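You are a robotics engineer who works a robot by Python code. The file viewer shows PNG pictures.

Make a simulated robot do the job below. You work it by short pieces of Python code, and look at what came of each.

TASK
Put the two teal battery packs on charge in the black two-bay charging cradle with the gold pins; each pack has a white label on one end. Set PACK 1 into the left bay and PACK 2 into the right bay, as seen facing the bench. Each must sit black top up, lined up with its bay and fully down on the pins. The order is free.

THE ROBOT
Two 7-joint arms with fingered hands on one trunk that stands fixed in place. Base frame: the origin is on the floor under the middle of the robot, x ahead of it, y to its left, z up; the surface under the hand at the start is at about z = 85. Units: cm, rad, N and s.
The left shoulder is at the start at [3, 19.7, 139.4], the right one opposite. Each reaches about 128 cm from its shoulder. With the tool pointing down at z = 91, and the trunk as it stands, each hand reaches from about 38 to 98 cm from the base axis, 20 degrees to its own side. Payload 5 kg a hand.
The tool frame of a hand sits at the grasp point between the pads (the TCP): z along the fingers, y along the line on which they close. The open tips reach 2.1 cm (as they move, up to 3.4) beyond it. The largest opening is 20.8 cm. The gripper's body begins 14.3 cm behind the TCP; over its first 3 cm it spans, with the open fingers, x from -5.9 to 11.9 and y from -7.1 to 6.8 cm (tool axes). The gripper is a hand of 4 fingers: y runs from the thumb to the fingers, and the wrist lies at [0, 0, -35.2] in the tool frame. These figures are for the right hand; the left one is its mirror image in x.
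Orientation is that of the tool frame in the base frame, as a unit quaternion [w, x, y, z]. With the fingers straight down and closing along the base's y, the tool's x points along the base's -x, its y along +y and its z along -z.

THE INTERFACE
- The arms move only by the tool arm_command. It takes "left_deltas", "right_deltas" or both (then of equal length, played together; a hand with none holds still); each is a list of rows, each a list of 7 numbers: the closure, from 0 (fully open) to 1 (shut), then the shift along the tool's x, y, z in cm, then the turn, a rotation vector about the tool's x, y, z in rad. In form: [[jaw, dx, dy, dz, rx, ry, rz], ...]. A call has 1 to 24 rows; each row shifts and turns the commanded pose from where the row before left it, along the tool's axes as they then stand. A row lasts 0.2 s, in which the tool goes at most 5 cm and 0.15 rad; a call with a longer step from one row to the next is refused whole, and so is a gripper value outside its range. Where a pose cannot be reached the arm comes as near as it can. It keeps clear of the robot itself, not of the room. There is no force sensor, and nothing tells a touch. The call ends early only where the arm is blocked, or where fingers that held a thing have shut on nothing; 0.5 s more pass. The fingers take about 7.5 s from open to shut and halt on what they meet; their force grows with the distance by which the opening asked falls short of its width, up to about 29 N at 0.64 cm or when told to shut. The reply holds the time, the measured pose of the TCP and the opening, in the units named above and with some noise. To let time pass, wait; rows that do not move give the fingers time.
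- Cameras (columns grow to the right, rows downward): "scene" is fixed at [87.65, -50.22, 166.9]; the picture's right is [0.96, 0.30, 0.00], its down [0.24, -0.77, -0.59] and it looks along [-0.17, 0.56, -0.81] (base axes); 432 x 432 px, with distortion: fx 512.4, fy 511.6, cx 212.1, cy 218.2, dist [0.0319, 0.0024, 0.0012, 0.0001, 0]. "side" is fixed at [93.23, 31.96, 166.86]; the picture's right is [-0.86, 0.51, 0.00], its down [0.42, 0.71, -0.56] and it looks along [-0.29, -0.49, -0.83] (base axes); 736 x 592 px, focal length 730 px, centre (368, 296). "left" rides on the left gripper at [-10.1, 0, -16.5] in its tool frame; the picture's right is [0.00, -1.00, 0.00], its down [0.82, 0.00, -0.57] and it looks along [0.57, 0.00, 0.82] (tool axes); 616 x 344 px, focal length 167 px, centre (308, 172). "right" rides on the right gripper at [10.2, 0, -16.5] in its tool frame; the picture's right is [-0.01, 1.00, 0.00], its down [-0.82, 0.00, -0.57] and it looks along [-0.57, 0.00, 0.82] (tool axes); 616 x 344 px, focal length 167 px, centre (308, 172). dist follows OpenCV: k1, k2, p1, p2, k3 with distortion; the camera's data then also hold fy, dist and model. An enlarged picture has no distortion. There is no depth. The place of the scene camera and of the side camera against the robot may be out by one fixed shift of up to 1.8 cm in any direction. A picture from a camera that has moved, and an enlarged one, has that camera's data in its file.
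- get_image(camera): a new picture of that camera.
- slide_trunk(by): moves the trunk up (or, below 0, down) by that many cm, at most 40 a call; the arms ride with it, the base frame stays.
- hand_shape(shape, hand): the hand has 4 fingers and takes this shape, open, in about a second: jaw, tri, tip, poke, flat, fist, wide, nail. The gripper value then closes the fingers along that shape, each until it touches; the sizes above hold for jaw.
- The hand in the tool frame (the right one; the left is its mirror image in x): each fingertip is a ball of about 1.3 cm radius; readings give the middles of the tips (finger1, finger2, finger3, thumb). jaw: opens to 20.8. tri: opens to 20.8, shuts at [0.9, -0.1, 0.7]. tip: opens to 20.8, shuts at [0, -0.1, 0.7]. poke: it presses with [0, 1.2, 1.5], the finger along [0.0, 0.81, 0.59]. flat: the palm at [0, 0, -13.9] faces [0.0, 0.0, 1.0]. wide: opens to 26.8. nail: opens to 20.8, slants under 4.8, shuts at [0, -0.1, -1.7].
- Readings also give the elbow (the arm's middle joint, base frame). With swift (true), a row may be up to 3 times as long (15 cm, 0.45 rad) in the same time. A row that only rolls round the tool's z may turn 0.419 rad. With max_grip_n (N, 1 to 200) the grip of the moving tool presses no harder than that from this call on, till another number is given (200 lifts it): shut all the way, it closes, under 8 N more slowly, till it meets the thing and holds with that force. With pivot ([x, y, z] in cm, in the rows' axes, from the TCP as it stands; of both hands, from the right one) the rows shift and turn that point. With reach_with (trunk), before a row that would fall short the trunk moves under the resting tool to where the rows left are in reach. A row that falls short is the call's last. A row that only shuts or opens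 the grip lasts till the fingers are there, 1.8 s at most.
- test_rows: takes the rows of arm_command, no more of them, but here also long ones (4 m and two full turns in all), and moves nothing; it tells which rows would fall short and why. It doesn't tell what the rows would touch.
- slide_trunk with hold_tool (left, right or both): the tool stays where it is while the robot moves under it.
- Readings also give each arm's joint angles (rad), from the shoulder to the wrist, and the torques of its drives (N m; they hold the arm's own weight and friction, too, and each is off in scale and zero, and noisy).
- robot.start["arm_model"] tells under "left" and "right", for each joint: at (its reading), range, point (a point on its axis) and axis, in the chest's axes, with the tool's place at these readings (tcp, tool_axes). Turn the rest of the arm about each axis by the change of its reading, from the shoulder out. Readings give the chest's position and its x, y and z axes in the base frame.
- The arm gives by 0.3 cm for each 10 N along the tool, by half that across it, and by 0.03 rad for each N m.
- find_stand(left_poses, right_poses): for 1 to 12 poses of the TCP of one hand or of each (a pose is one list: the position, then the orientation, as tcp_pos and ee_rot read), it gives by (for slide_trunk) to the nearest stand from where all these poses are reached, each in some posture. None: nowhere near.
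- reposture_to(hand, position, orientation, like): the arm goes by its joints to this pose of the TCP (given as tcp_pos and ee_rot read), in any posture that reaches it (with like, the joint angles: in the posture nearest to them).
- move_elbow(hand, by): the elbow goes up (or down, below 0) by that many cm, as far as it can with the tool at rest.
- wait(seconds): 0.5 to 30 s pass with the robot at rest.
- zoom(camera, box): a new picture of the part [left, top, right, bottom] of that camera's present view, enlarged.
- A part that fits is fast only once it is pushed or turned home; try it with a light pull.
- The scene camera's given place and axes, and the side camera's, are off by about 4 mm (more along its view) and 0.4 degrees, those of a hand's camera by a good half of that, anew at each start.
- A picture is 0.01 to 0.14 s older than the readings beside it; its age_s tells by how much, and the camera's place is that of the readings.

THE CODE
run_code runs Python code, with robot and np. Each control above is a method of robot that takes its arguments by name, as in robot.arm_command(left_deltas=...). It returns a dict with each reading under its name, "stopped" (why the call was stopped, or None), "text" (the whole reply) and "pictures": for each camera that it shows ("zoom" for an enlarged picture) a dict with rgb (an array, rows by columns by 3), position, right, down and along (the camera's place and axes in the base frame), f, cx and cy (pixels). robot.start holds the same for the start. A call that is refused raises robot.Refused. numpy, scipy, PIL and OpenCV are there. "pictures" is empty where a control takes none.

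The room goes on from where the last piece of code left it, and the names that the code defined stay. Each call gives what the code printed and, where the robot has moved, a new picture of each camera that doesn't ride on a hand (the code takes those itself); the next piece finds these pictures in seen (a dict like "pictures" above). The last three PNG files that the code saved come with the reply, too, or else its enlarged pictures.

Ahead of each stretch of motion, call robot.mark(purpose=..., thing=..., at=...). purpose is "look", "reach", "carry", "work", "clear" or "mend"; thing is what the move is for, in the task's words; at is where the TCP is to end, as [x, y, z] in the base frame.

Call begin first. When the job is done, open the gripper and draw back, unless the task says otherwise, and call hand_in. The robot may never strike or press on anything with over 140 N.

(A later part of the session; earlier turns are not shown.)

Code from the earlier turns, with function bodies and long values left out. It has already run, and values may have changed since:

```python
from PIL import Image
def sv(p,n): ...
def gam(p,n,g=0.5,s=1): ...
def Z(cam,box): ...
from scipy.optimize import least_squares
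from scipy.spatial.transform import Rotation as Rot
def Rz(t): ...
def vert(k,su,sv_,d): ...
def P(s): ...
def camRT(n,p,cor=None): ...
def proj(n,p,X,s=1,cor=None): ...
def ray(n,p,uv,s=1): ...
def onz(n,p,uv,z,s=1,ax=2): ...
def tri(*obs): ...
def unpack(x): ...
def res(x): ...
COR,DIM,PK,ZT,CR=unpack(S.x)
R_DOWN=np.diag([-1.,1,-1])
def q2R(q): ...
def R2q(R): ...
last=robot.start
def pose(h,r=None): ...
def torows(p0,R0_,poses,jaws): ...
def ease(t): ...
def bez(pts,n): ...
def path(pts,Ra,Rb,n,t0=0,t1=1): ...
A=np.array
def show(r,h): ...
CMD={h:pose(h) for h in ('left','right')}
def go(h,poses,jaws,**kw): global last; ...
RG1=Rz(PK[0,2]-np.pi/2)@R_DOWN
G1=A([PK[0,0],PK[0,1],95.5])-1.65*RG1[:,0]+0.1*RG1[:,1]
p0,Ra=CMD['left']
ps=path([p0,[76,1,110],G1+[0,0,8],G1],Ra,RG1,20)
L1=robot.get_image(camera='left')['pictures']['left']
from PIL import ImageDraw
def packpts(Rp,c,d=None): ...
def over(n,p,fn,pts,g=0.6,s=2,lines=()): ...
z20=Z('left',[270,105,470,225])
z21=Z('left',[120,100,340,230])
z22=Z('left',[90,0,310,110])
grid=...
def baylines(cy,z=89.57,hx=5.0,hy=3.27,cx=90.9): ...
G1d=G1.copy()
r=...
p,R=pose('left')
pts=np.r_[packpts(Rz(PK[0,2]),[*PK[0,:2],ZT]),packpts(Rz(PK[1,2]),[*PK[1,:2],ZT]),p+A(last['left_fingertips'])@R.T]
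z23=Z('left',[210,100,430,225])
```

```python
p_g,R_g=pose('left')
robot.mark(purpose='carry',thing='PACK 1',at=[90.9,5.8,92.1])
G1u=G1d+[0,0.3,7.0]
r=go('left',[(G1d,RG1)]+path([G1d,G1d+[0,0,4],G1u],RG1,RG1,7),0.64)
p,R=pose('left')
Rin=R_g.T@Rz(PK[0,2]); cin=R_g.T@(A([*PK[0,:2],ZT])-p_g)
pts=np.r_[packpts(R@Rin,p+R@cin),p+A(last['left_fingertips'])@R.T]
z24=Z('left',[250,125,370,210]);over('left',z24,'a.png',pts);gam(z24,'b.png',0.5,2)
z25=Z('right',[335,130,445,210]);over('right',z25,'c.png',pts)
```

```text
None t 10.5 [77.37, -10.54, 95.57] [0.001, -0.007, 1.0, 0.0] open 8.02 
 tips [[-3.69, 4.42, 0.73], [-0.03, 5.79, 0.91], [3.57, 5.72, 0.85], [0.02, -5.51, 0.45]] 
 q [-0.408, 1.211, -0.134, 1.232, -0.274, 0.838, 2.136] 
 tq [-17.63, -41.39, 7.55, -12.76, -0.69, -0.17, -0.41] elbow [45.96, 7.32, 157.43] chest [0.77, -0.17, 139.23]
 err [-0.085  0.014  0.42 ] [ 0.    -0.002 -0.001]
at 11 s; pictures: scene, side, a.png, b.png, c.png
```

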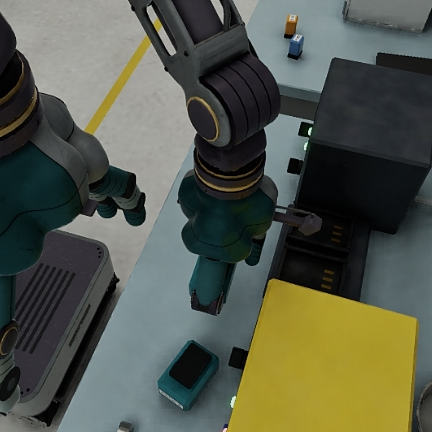

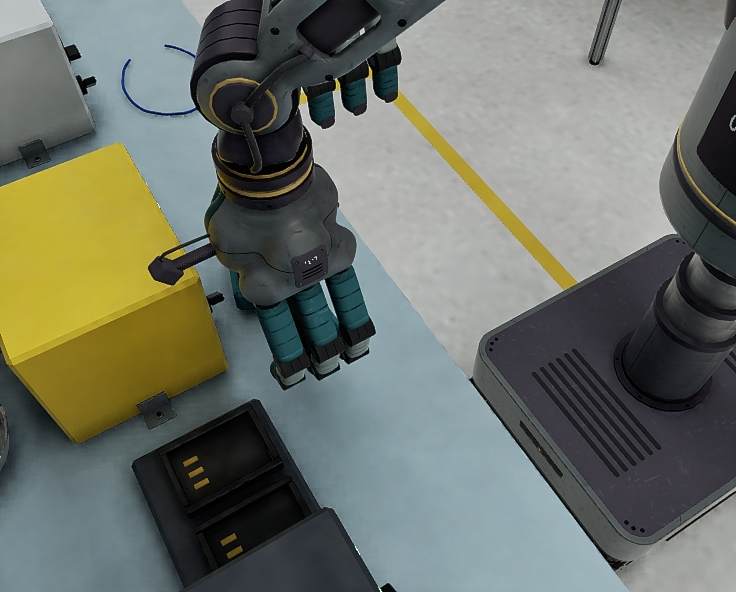

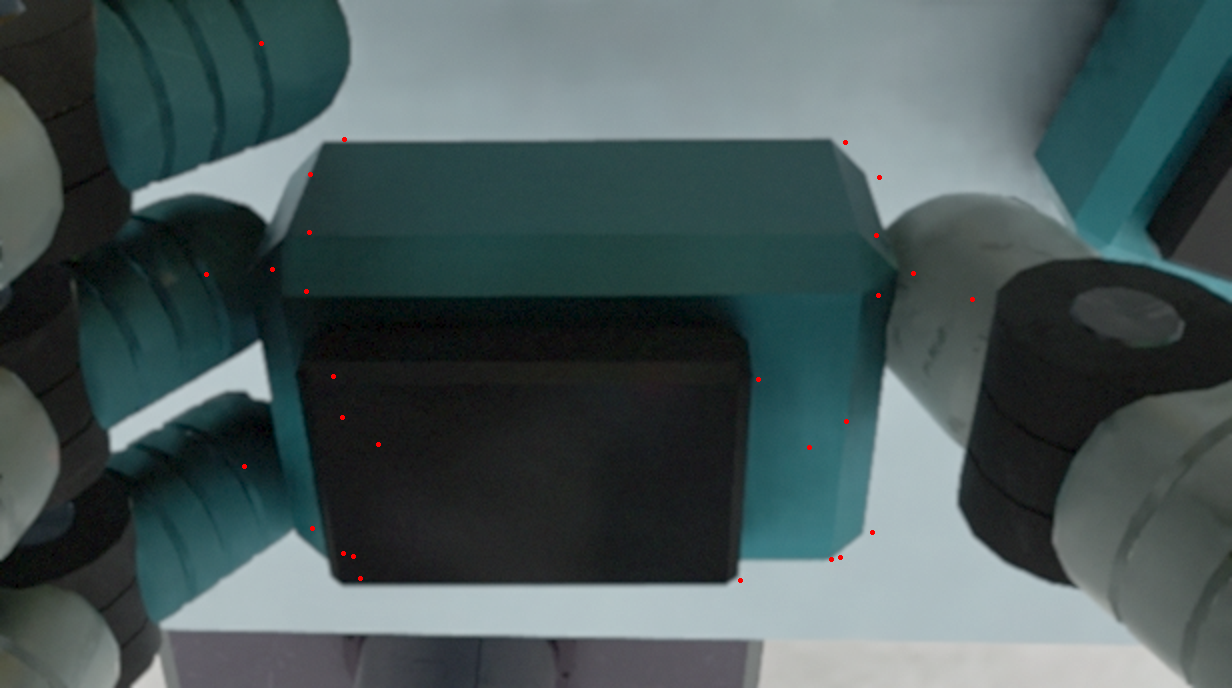

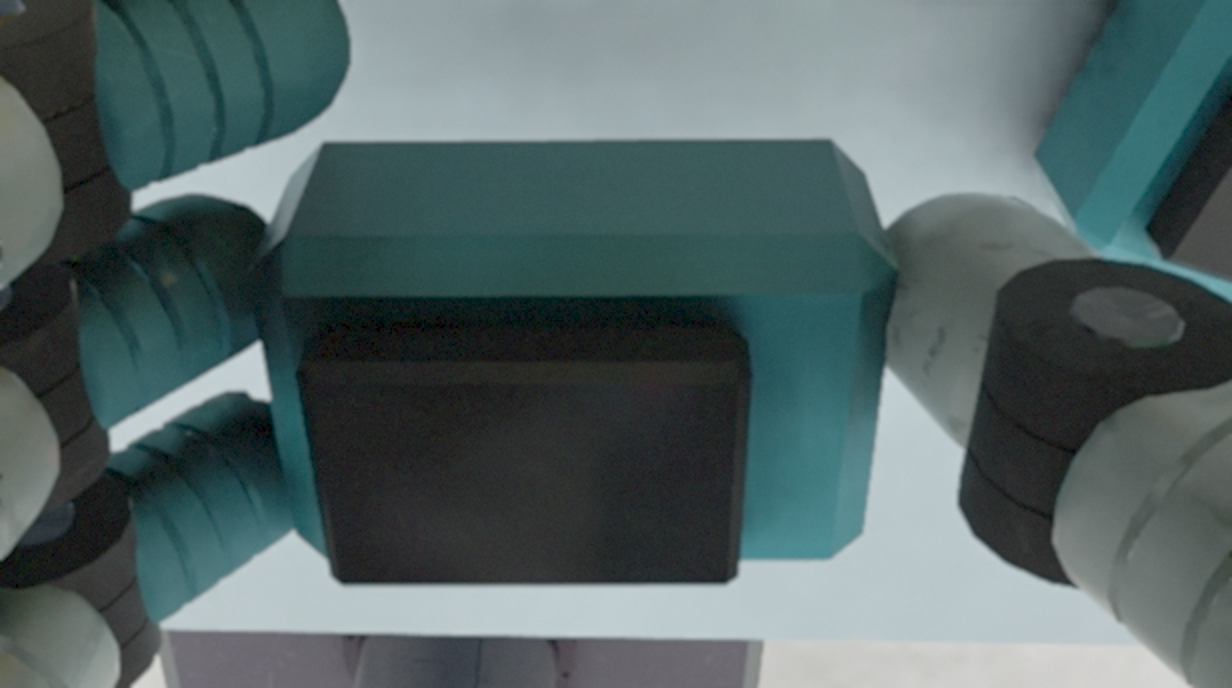

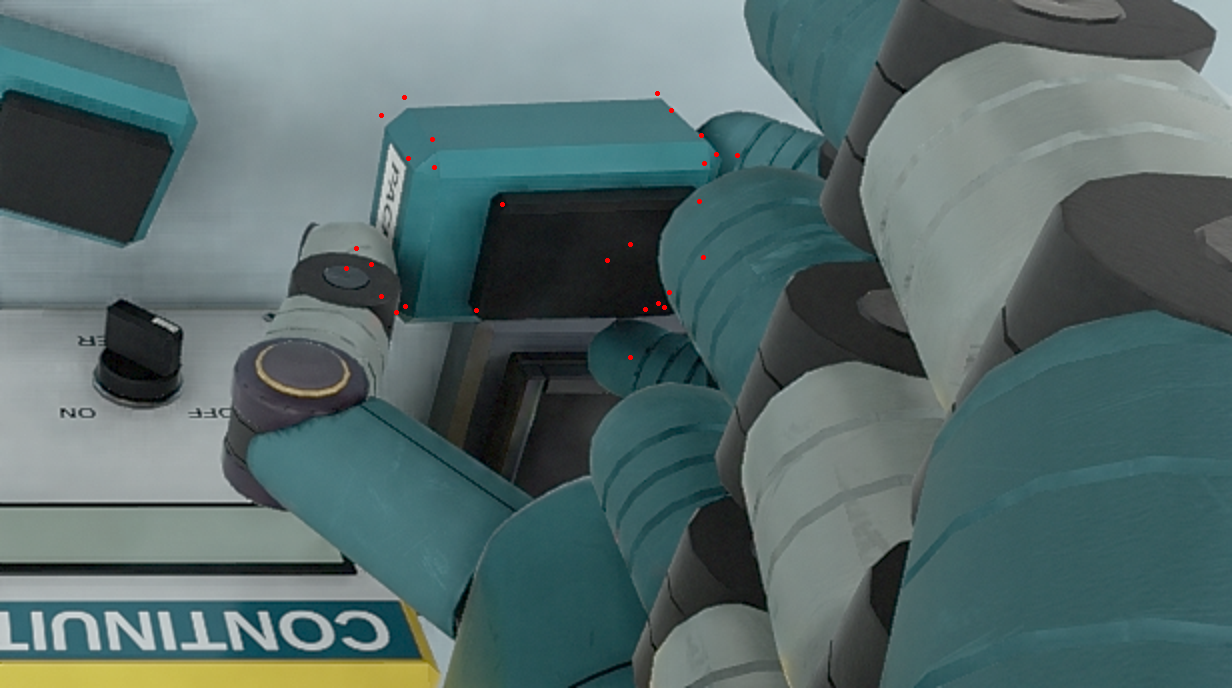

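```python
def fitpack(obs,R0_,c0):
    def f(x):
        Rp=Rot.from_rotvec(x[3:]).as_matrix()@R0_; r=[]
        for n,pp,s,ob in obs:
            X=A([Rp@vert(k,a,b,DIM)+x[:3] for k,a,b,_,_ in ob]); r+=list((proj(n,pp,X,s)-A([o[3:] for o in ob])).ravel())
        return A(r)
    S=least_squares(f,np.r_[c0,0,0,0]); Rp=Rot.from_rotvec(S.x[3:]).as_matrix()@R0_
    print('fit rms',np.sqrt(np.mean(S.fun**2)).round(2),'c',S.x[:3],'ypr',Rot.from_matrix(Rp).as_euler('ZYX')); return Rp,S.x[:3]
oL=('left',z24,2,P('sl+- 324 143;sl-- 832 139;su+- 289 238;su-- 864 233;t+- 283 297;t-- 864 292;el-- 865 174;eu-- 899 270;eu-+ 862 532;c+- 313 385;c-- 738 382'))
oR=('right',z25,2,P('sl-+ 407 108;sl++ 658 99;su-+ 436 150;el-+ 385 126;eu-+ 411 169;t-+ 437 178;su++ 703 141'))
Rp,c=fitpack([oL],R@Rin,p+R@cin); Rp,c=fitpack([oL,oR],R@Rin,p+R@cin)
Rin=R.T@Rp;cin=R.T@(c-p);print(cin)
BOX={'yellow':((84.7,-39.8,84),(105,-14.2,104.8)),'dark':((84.7,12.7,84),(105,40,104.8)),'cradle':((83.9,-7.2,84),(99.9,12.2,89.6)),'knobY':((81.8,-23.6,88.3),(85,-19.8,92.2)),'knobD':((81.8,16.5,88),(85,33,100)),'btn':((83.3,-35,88),(85,-27,100))}
def handsph(h,o=9):
    m=-1 if h=='left' else 1; S=[]
    def chain(pts,r):
        for a,b in zip(pts[:-1],pts[1:]):
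            for t in np.linspace(0,1,4): S.append([*(A(a)*(1-t)+A(b)*t),r])
    for x in(-3.7,0,3.7):
        S.append([x,o/2+1.3,.8,1.3]); chain([(x,o/2+3.7,-1),(x,o/2+6,-5.5),(x,5,-14)],1.7)
    S.append([0,-o/2-1.4,.6,1.3]); chain([(0,-o/2-2.3,-2),(0,-o/2-5.5,-6.5),(0,-4,-14)],1.8)
    for x in(-3.5,3.5):
        for y in(-4.5,4.5): S.append([x,y,-17,2.9])
    chain([(m*4,0,-18),(m*10.2,0,-16.5)],2.1)
    return A(S)
def clear(h,poses,o=9):
    S=handsph(h,o); out={}
    for n,(lo,hi) in BOX.items():
        ds=[]
        for pp,RR in poses:
            X=pp+S[:,:3]@RR.T; ds.append((np.linalg.norm(np.maximum(0,np.maximum(A(lo)-X,X-A(hi))),axis=1)-S[:,3]).min())
        out[n]=(round(float(min(ds)),2),int(np.argmin(ds)))
    print(out)
yaw=Rot.from_matrix(Rp).as_euler('ZYX')[0]
RB1=Rz(-yaw)@RG1
B1=A([90.9,7.45,88.55])-RB1@cin;print(B1)
H1=B1+[0,0,2.2]
ps=path([G1u,[79,-3,96],[86,4,96],H1],RG1,RB1,20,0,0.88)
clear('left',ps);clear('left',[(B1,RB1)]);print(np.abs(A(torows(*CMD['left'],ps,.64))).max(0))
print(robot.test_rows(left_deltas=torows(*CMD['left'],ps,.64))['text'])
```

```text
fit rms 1.5 c [ 75.801 -10.308  92.256] ypr [ 1.6   -0.002 -0.008]
fit rms 2.36 c [ 75.841 -10.367  92.262] ypr [ 1.609  0.009 -0.014]
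[1.533 0.194 3.305]
[90.67   5.922 91.855]
{'yellow': (5.35, 0), 'dark': (1.57, 19), 'cradle': (2.36, 19), 'knobY': (4.74, 0), 'knobD': (7.27, 8), 'btn': (7.15, 0)}
{'yellow': (8.44, 0), 'dark': (1.54, 0), 'cradle': (0.16, 0), 'knobY': (20.95, 0), 'knobD': (8.44, 0), 'btn': (22.71, 0)}
[0.64  0.62  1.622 0.243 0.    0.    0.137]
every row is in reach
left fingertips at the last pose, as now bent (base frame): [[94.9, 2.1, 93.5], [96.3, 5.8, 93.3], [96.3, 9.5, 93.3], [85.0, 6.0, 93.7]]
at 11 s; pictures: scene, side
```

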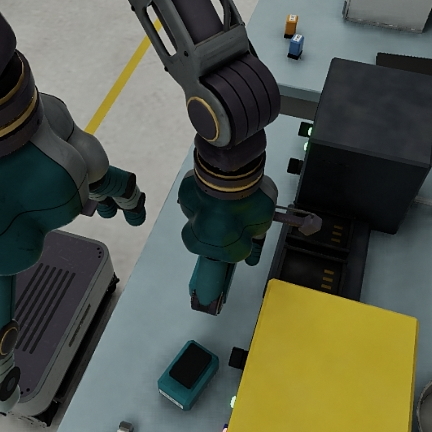

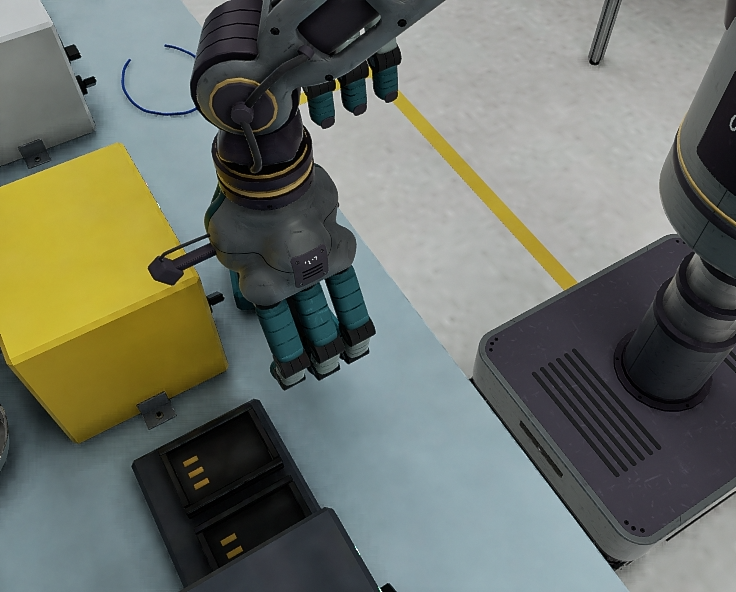

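```python
ps=path([G1u,[79.5,-4,96],[87,3,96],H1],RG1,RB1,20,0,0.86)
r=go('left',ps,0.64)
p,R=pose('left')
pts=np.r_[packpts(R@Rin,p+R@cin)]
z26=Z('left',[238,110,378,210]);over('left',z26,'a.png',pts,g=0.45,lines=baylines(7.47))
z27=Z('scene',[275,170,365,260]);over('scene',z27,'b.png',pts,g=0.45,s=2.5,lines=baylines(7.47))
print(p+R@cin,Rot.from_matrix(R@Rin).as_euler('ZYX'))
```

```text
None t 14.8 [90.52, 6.05, 94.19] [-0.001, 0.713, 0.701, -0.003] open 8.02 
 tips [[-3.69, 4.42, 0.73], [-0.03, 5.79, 0.91], [3.57, 5.72, 0.85], [0.02, -5.51, 0.45]] 
 q [-0.037, 1.36, 0.197, 0.77, -0.604, 1.127, 0.361] 
 tq [-20.93, -45.96, 11.31, -12.75, -0.83, -0.45, -0.34] elbow [50.5, 19.26, 145.82] chest [0.73, -0.09, 139.15]
 err [-0.15   0.128  0.135] [-0.003  0.006  0.006]
[90.722  7.571 90.879] [ 0.008  0.014 -0.014]
at 15 s; pictures: scene, side, a.png, b.png
```

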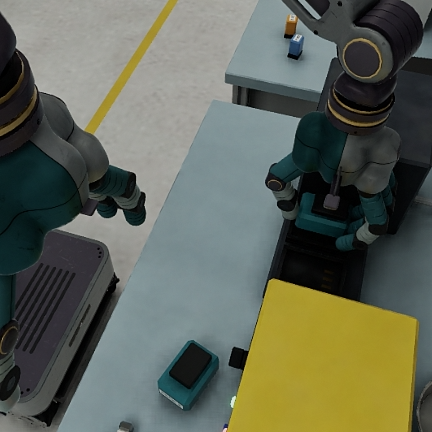

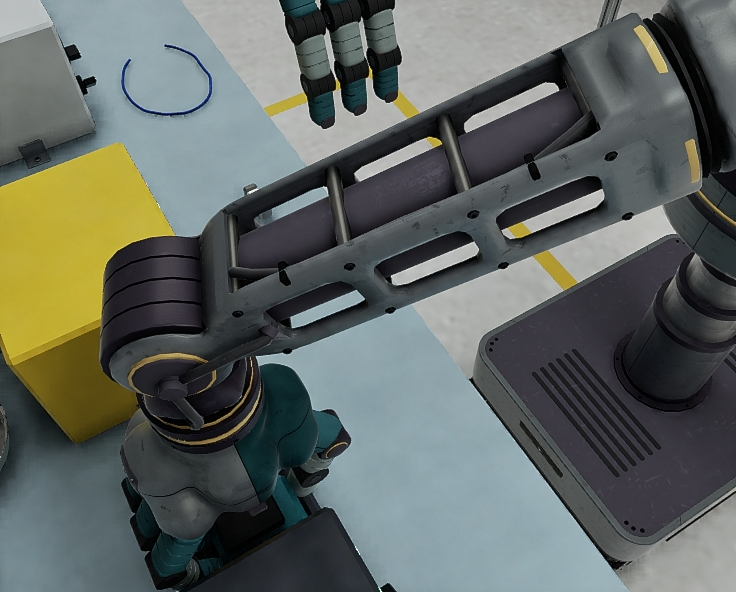

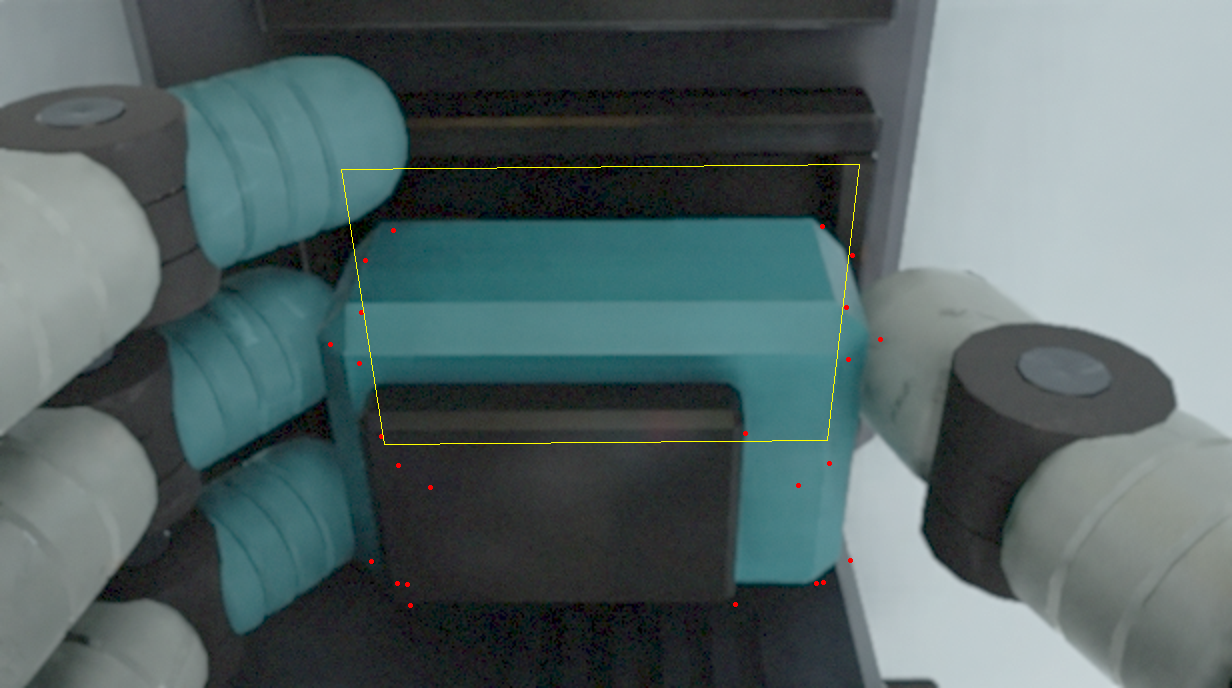

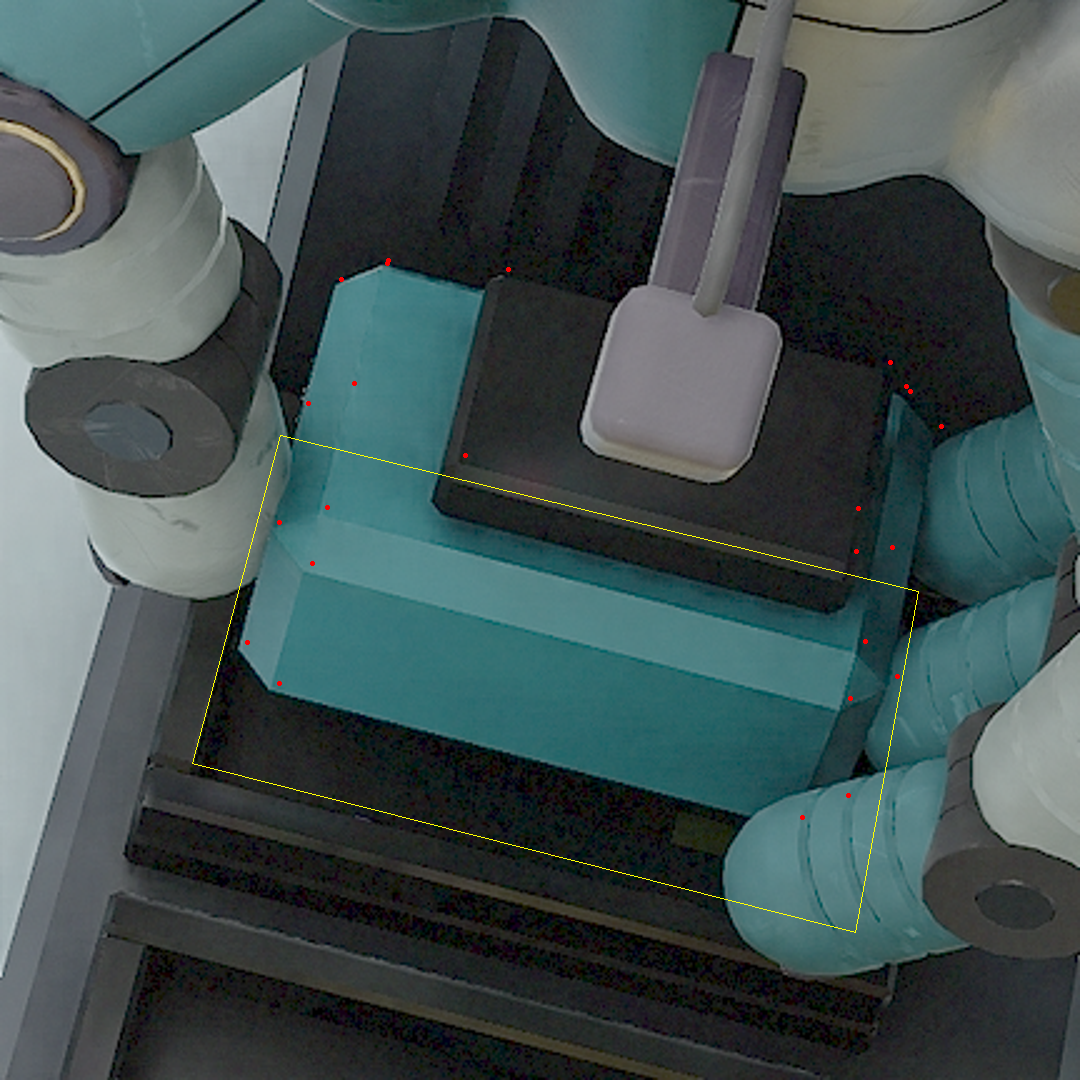

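```python
z28=Z('side',[185,470,335,590]);over('side',z28,'a.png',pts,g=0.5,s=1.5)
oS=('scene',z27,2.5,P('sl-- 271 690;su-- 305 569;t-- 321 513;el-- 239 648;su+- 838 709;t+- 852 651;eu+- 884 686;eu-+ 336 284;su-+ 384 265'))
Rp,c=fitpack([oS],R@Rin,p+R@cin)
```

```text
fit rms 1.18 c [90.623  7.79  90.416] ypr [ 0.002  0.021 -0.007]
at 15 s; pictures: a.png
```

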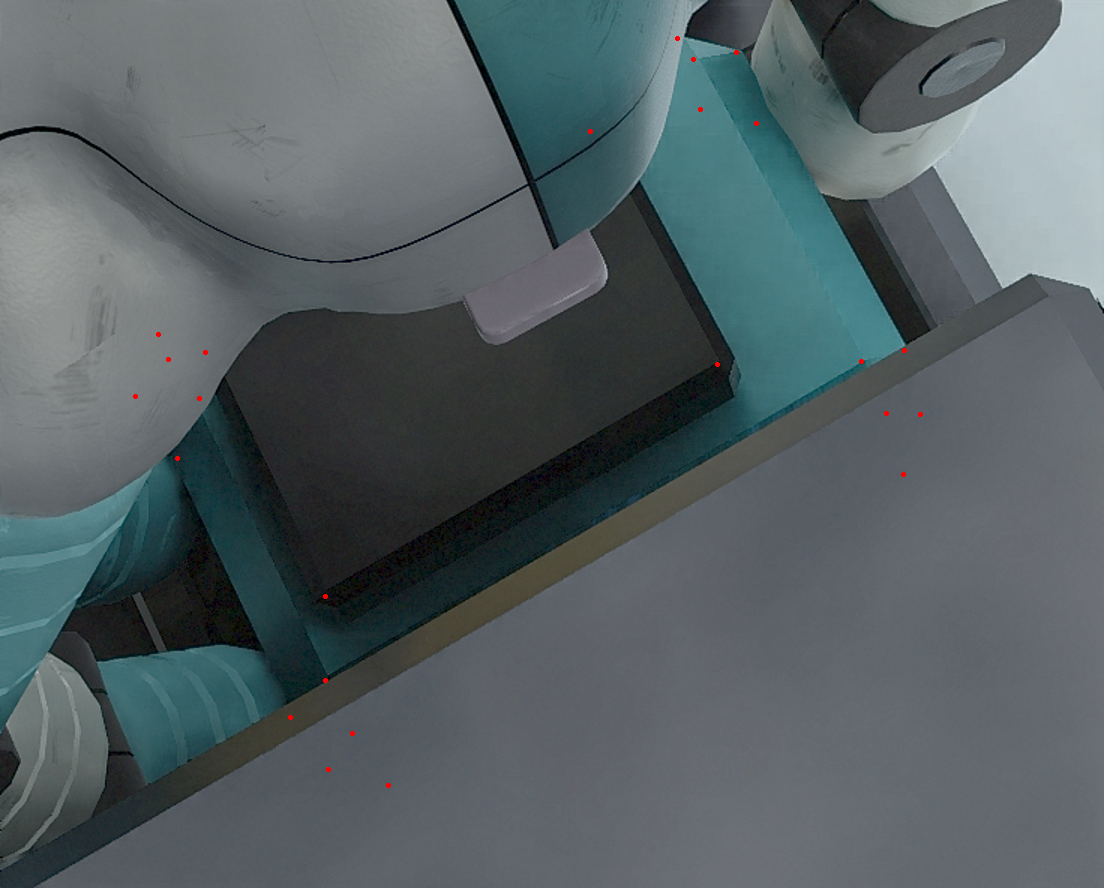

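```python
oD=('side',z28,1.5,P('eu-- 742 52;t-- 698 59;c-+ 721 362;c++ 327 595;t-+ 866 362'))
Rp,c=fitpack([oS,oD],R@Rin,p+R@cin)
```

```text
fit rms 1.43 c [90.619  7.541 90.712] ypr [ 0.001  0.022 -0.011]
at 15 s; pictures: none, as the robot has not moved
```

```python
pc,Rc=CMD['left']
dR=Rot.from_rotvec([0.01,-0.018,0]).as_matrix()
tgt=A([90.9,7.47,88.40])
pe=tgt+dR@(pc-c); Re=dR@Rc
print(pe)
ps=path([pc,[pe[0],pe[1],pc[2]-0.2],[pe[0],pe[1],pc[2]-0.6],pe],Rc,Re,7,0,0.6)
r=go('left',ps,0.64)
p,R=pose('left')
pts=packpts(np.eye(3),A([90.9,7.47,88.55]))
z29=Z('scene',[275,175,365,265]);over('scene',z29,'a.png',pts,g=0.45,s=2.5)
z30=Z('side',[185,470,335,590]);over('side',z30,'b.png',pts,g=0.5,s=1.5)
z31=Z('left',[238,110,378,210]);gam(z31,'c.png',0.45,2)
```

```text
[90.891  5.817 91.727]
None t 16.3 [90.81, 5.88, 92.18] [0.001, 0.715, 0.699, 0.011] open 8.02 
 tips [[-3.69, 4.42, 0.73], [-0.03, 5.79, 0.91], [3.57, 5.72, 0.85], [0.02, -5.51, 0.45]] 
 q [-0.042, 1.382, 0.18, 0.775, -0.62, 1.084, 0.374] 
 tq [-19.98, -44.36, 10.83, -12.3, -0.73, -0.46, -0.42] elbow [50.66, 18.61, 144.59] chest [0.7, -0.09, 139.16]
 err [-0.081  0.063  0.453] [0.004 0.001 0.001]
at 16 s; pictures: scene, side, a.png, b.png, c.png
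```

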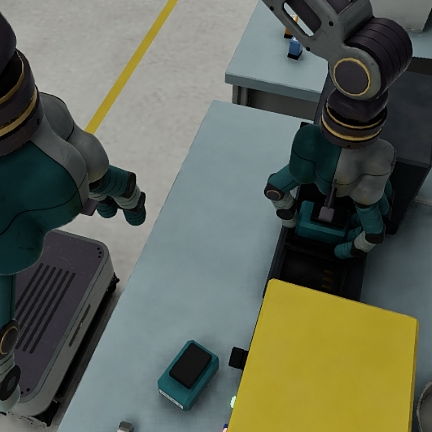

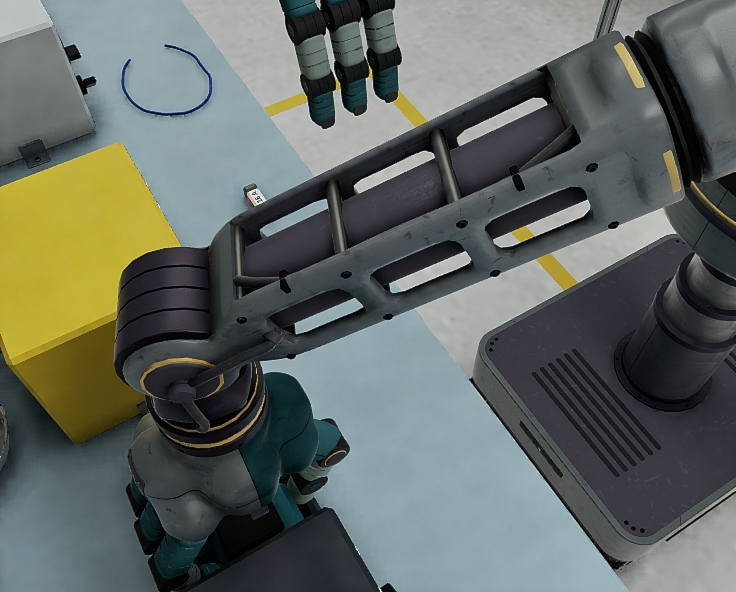

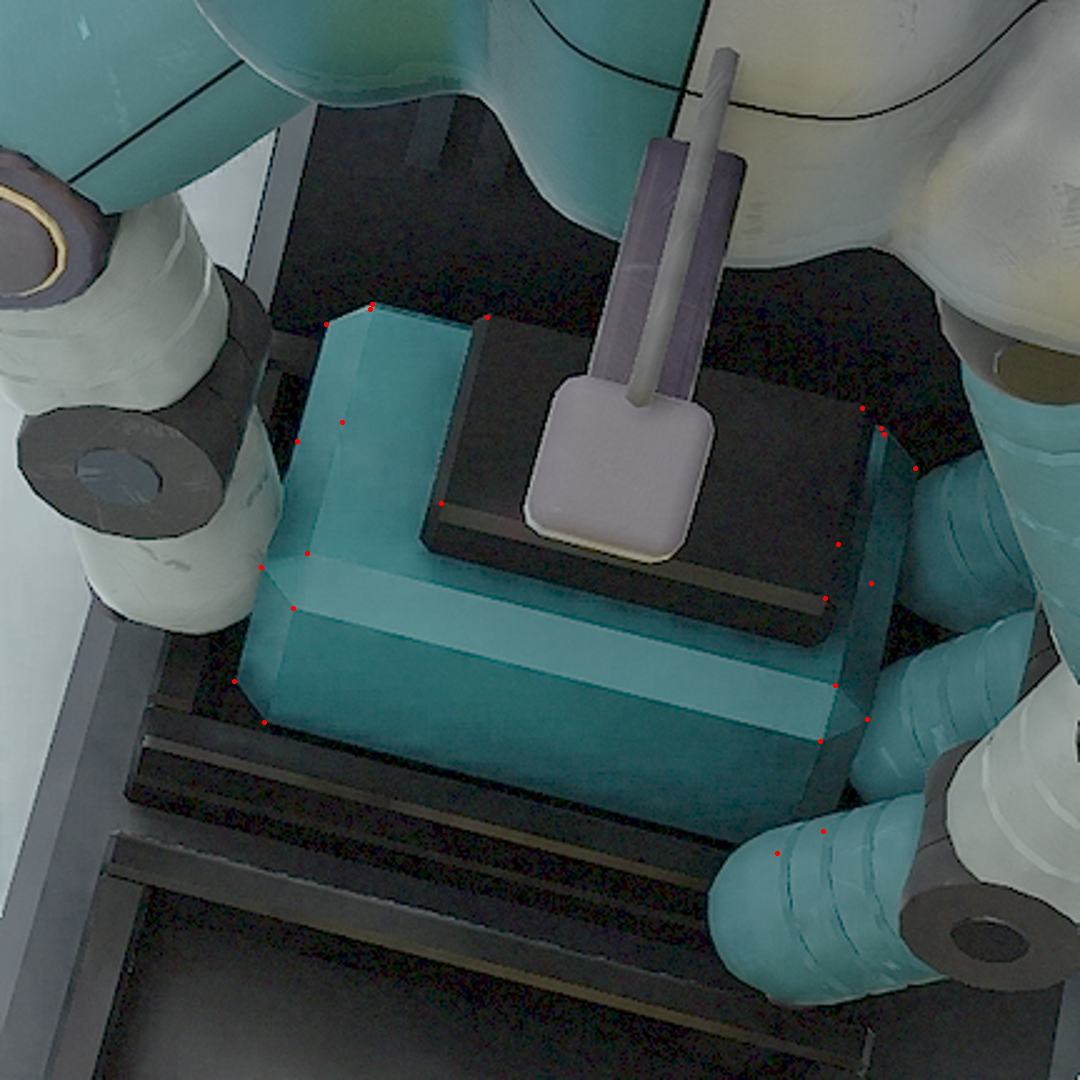

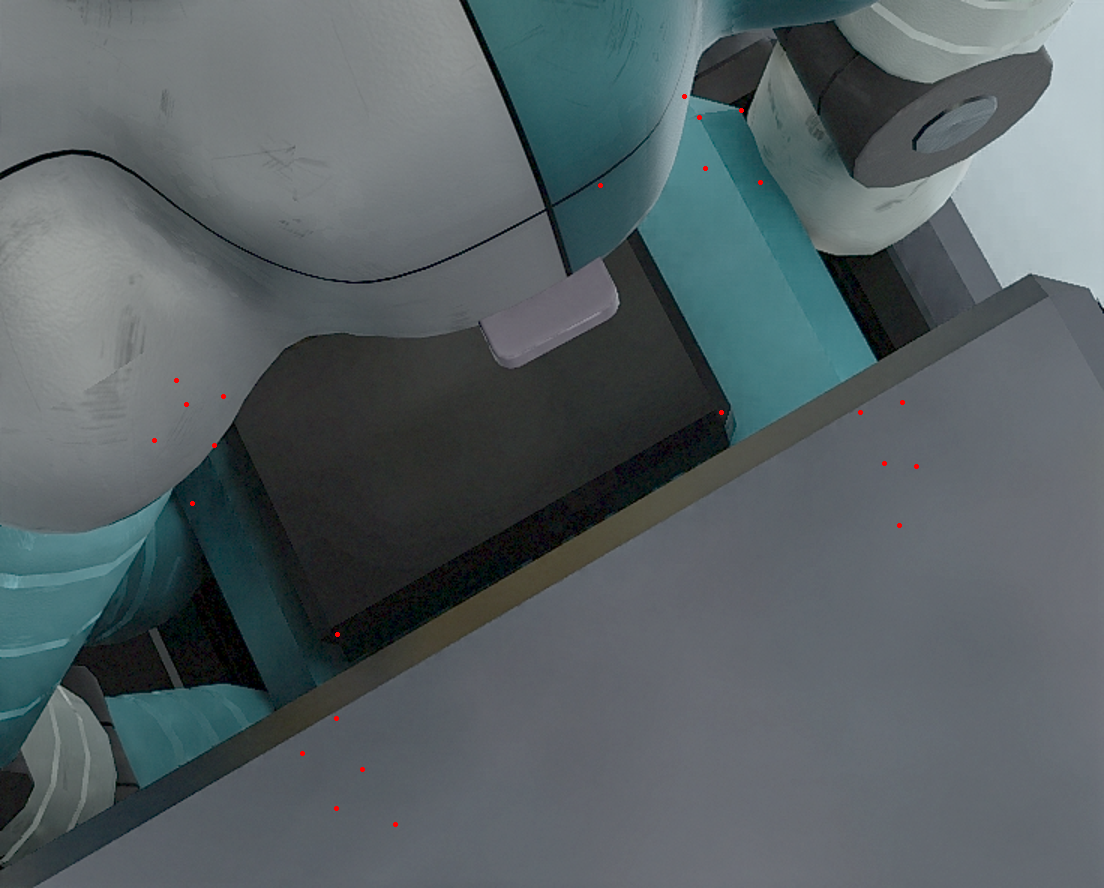

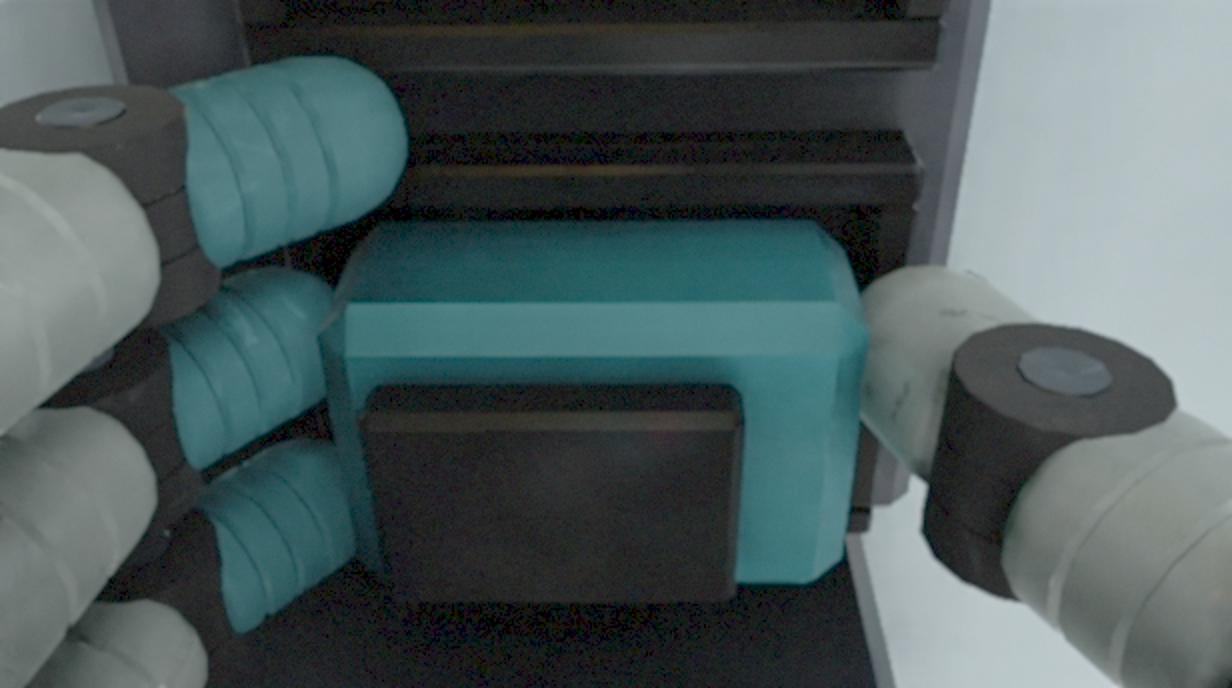

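```python
pc,Rc=CMD['left']
r=go('left',[(pc+[0,0,-0.13],Rc),(pc+[0,0,-0.26],Rc)],0.64)
z29=Z('scene',[275,175,365,265]);over('scene',z29,'a.png',pts,g=0.45,s=2.5)
```

```text
None t 16.9 [90.85, 5.88, 92.15] [0.002, 0.715, 0.699, 0.011] open 8.02 
 tips [[-3.69, 4.42, 0.73], [0.07, 5.67, 0.93], [3.57, 5.72, 0.85], [0.02, -5.51, 0.45]] 
 q [-0.042, 1.384, 0.18, 0.771, -0.618, 1.084, 0.37] 
 tq [-17.32, -41.14, 9.43, -10.75, -1.24, -1.0, -0.45] elbow [50.63, 18.6, 144.71] chest [0.56, -0.1, 139.21]
 err [-0.041  0.063  0.683] [ 0.003 -0.001  0.001]
at 17 s; pictures: scene, side, a.png
```

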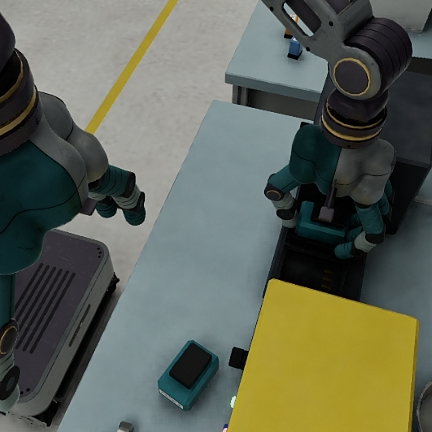

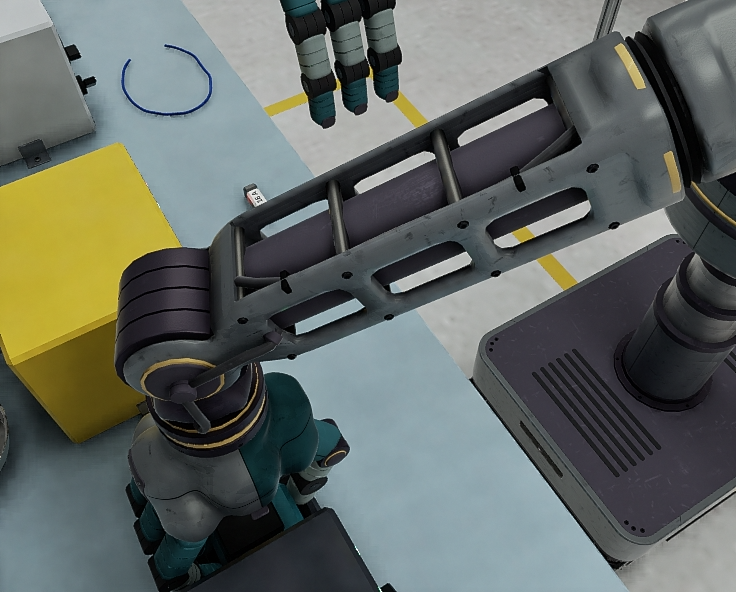

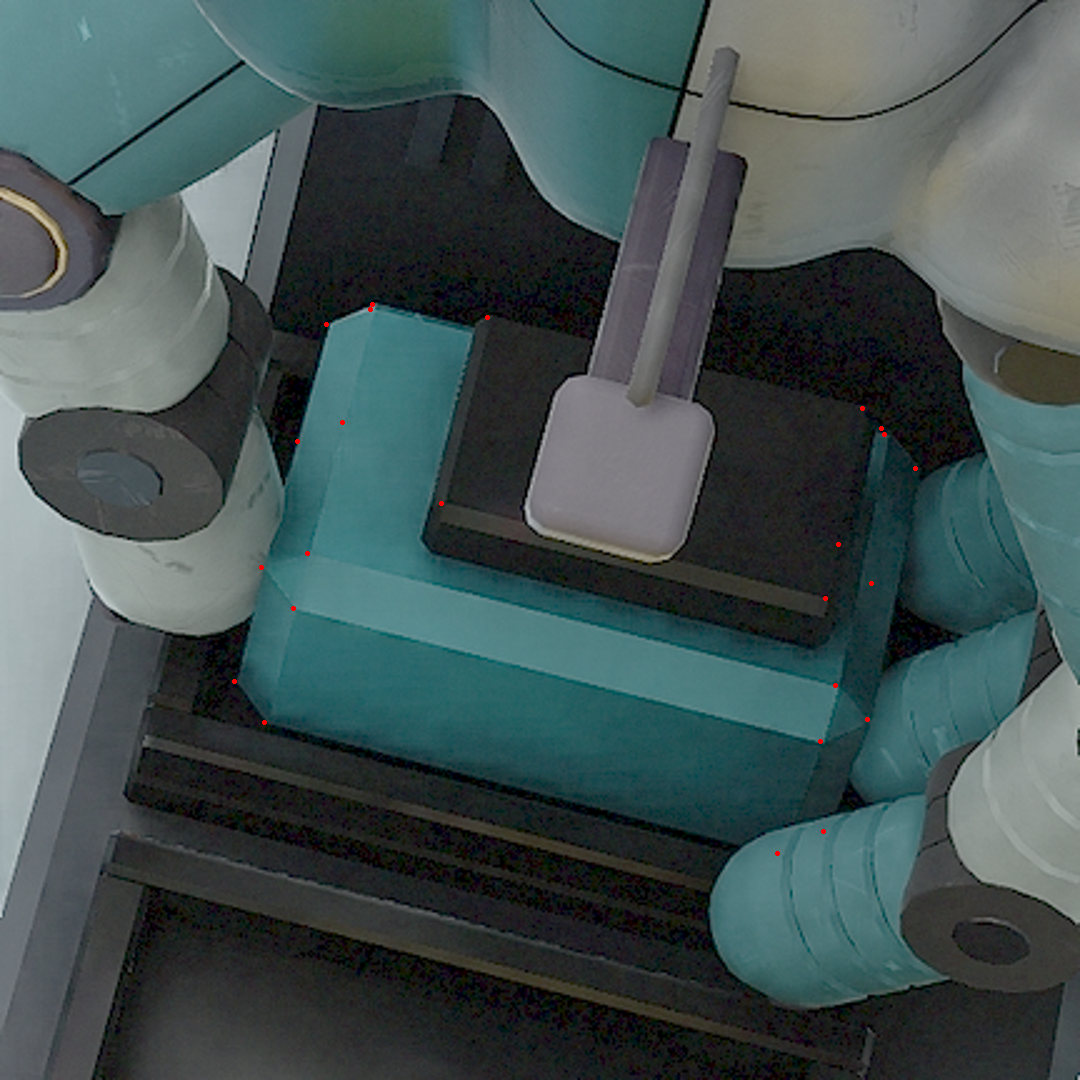

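```python
pc,Rc=CMD['left']
E1=A([66,16,112.])
robot.mark(purpose='clear',thing='PACK 1',at=E1.tolist())
p1=pc+[0,0,0.4]
r=go('left',[(p1,Rc),(p1,Rc)],0.485)
if r['left_opening']>10.2:
    ps=path([p1,p1+[0,-0.3,11],p1+[-2,-0.8,14],[76,5,110],E1],Rc,Rc,16)
    clear('left',ps,10.7); print(A([x[0] for x in ps[:6]]))
    r=go('left',ps,0.485)
z29=Z('scene',[275,175,365,265]);over('scene',z29,'a.png',pts,g=0.45,s=2.5)
```

```text
None t 17.8 [90.83, 5.83, 92.0] [0.001, 0.716, 0.698, 0.01] open 8.78 
 tips [[-3.79, 4.78, 0.71], [0.03, 6.17, 0.96], [3.65, 6.2, 0.89], [-0.01, -5.93, 0.49]] 
 q [-0.042, 1.386, 0.18, 0.768, -0.618, 1.086, 0.37] 
 tq [-18.84, -43.67, 9.79, -11.58, -1.02, -0.56, -0.34] elbow [50.56, 18.64, 144.76] chest [0.61, -0.1, 139.2]
 err [-0.061  0.013  0.133] [ 0.003  0.002 -0.002]
at 18 s; pictures: scene, side, a.png
```

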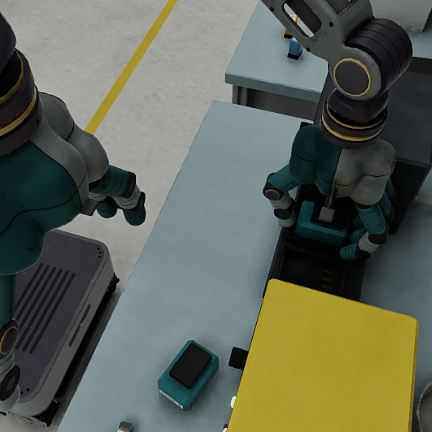

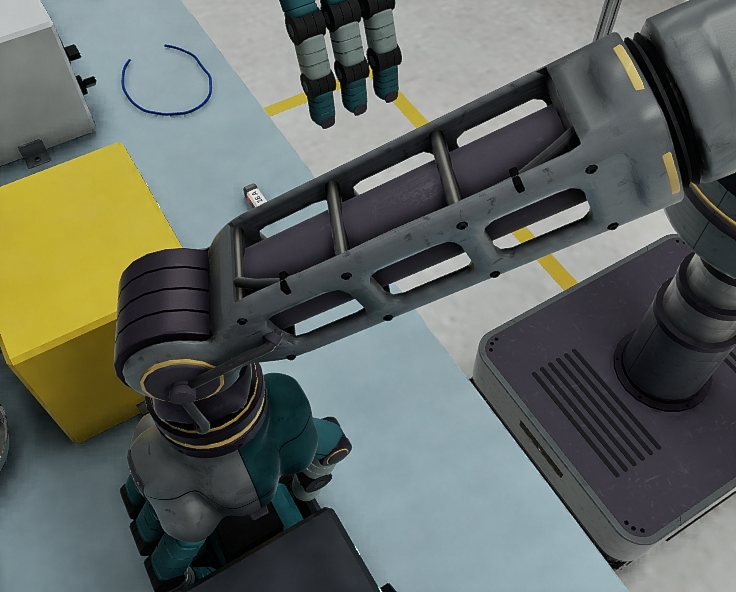

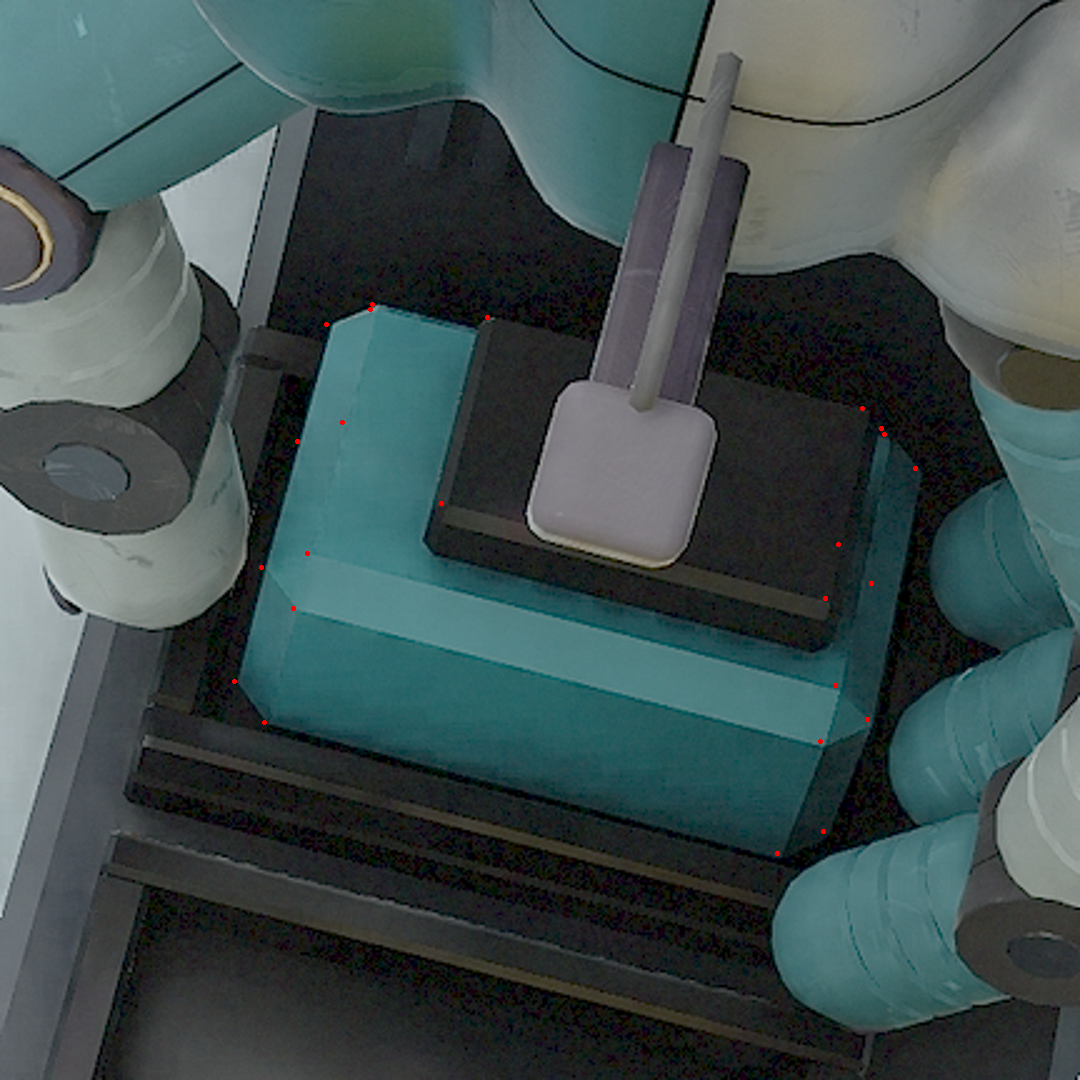

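```python
ps=path([p1,p1+[0,-0.3,11],p1+[-0.5,-0.8,15],[77,4,110],E1],Rc,Rc,16)
clear('left',ps,10.7); print(A([x[0] for x in ps[:6]]))
r=go('left',ps,0.485)
z29=Z('scene',[275,175,365,265]);over('scene',z29,'a.png',pts,g=0.45,s=2.5)
pts2=packpts(Rz(PK[1,2]),[*PK[1,:2],ZT])
z32=Z('side',[190,225,315,325]);over('side',z32,'b.png',pts2,s=1.5)
```

```text
{'yellow': (8.3, 0), 'dark': (1.72, 0), 'cradle': (0.69, 0), 'knobY': (21.0, 0), 'knobD': (8.73, 0), 'btn': (22.56, 0)}
[[ 90.891   5.805  92.311]
 [ 90.883   5.767  93.566]
 [ 90.832   5.699  95.515]
 [ 90.615   5.594  98.033]
 [ 89.92    5.463 100.936]
 [ 88.252   5.409 103.811]]
None t 22.4 [66.12, 15.95, 112.07] [0.001, 0.716, 0.698, 0.01] open 10.72 
 tips [[-3.67, 6.69, 0.79], [-0.03, 6.7, 0.85], [3.69, 6.67, 0.93], [-0.01, -6.78, 0.5]] 
 q [0.044, 0.602, 0.197, 1.843, -0.653, 0.846, 0.569] 
 tq [-14.64, -30.54, 12.95, -10.38, -0.84, -0.39, -0.43] elbow [33.67, 32.79, 174.06] chest [0.51, -0.01, 139.27]
 err [ 0.12 -0.05  0.07] [ 0.003  0.002 -0.002]
at 22 s; pictures: scene, side, a.png, b.png
```

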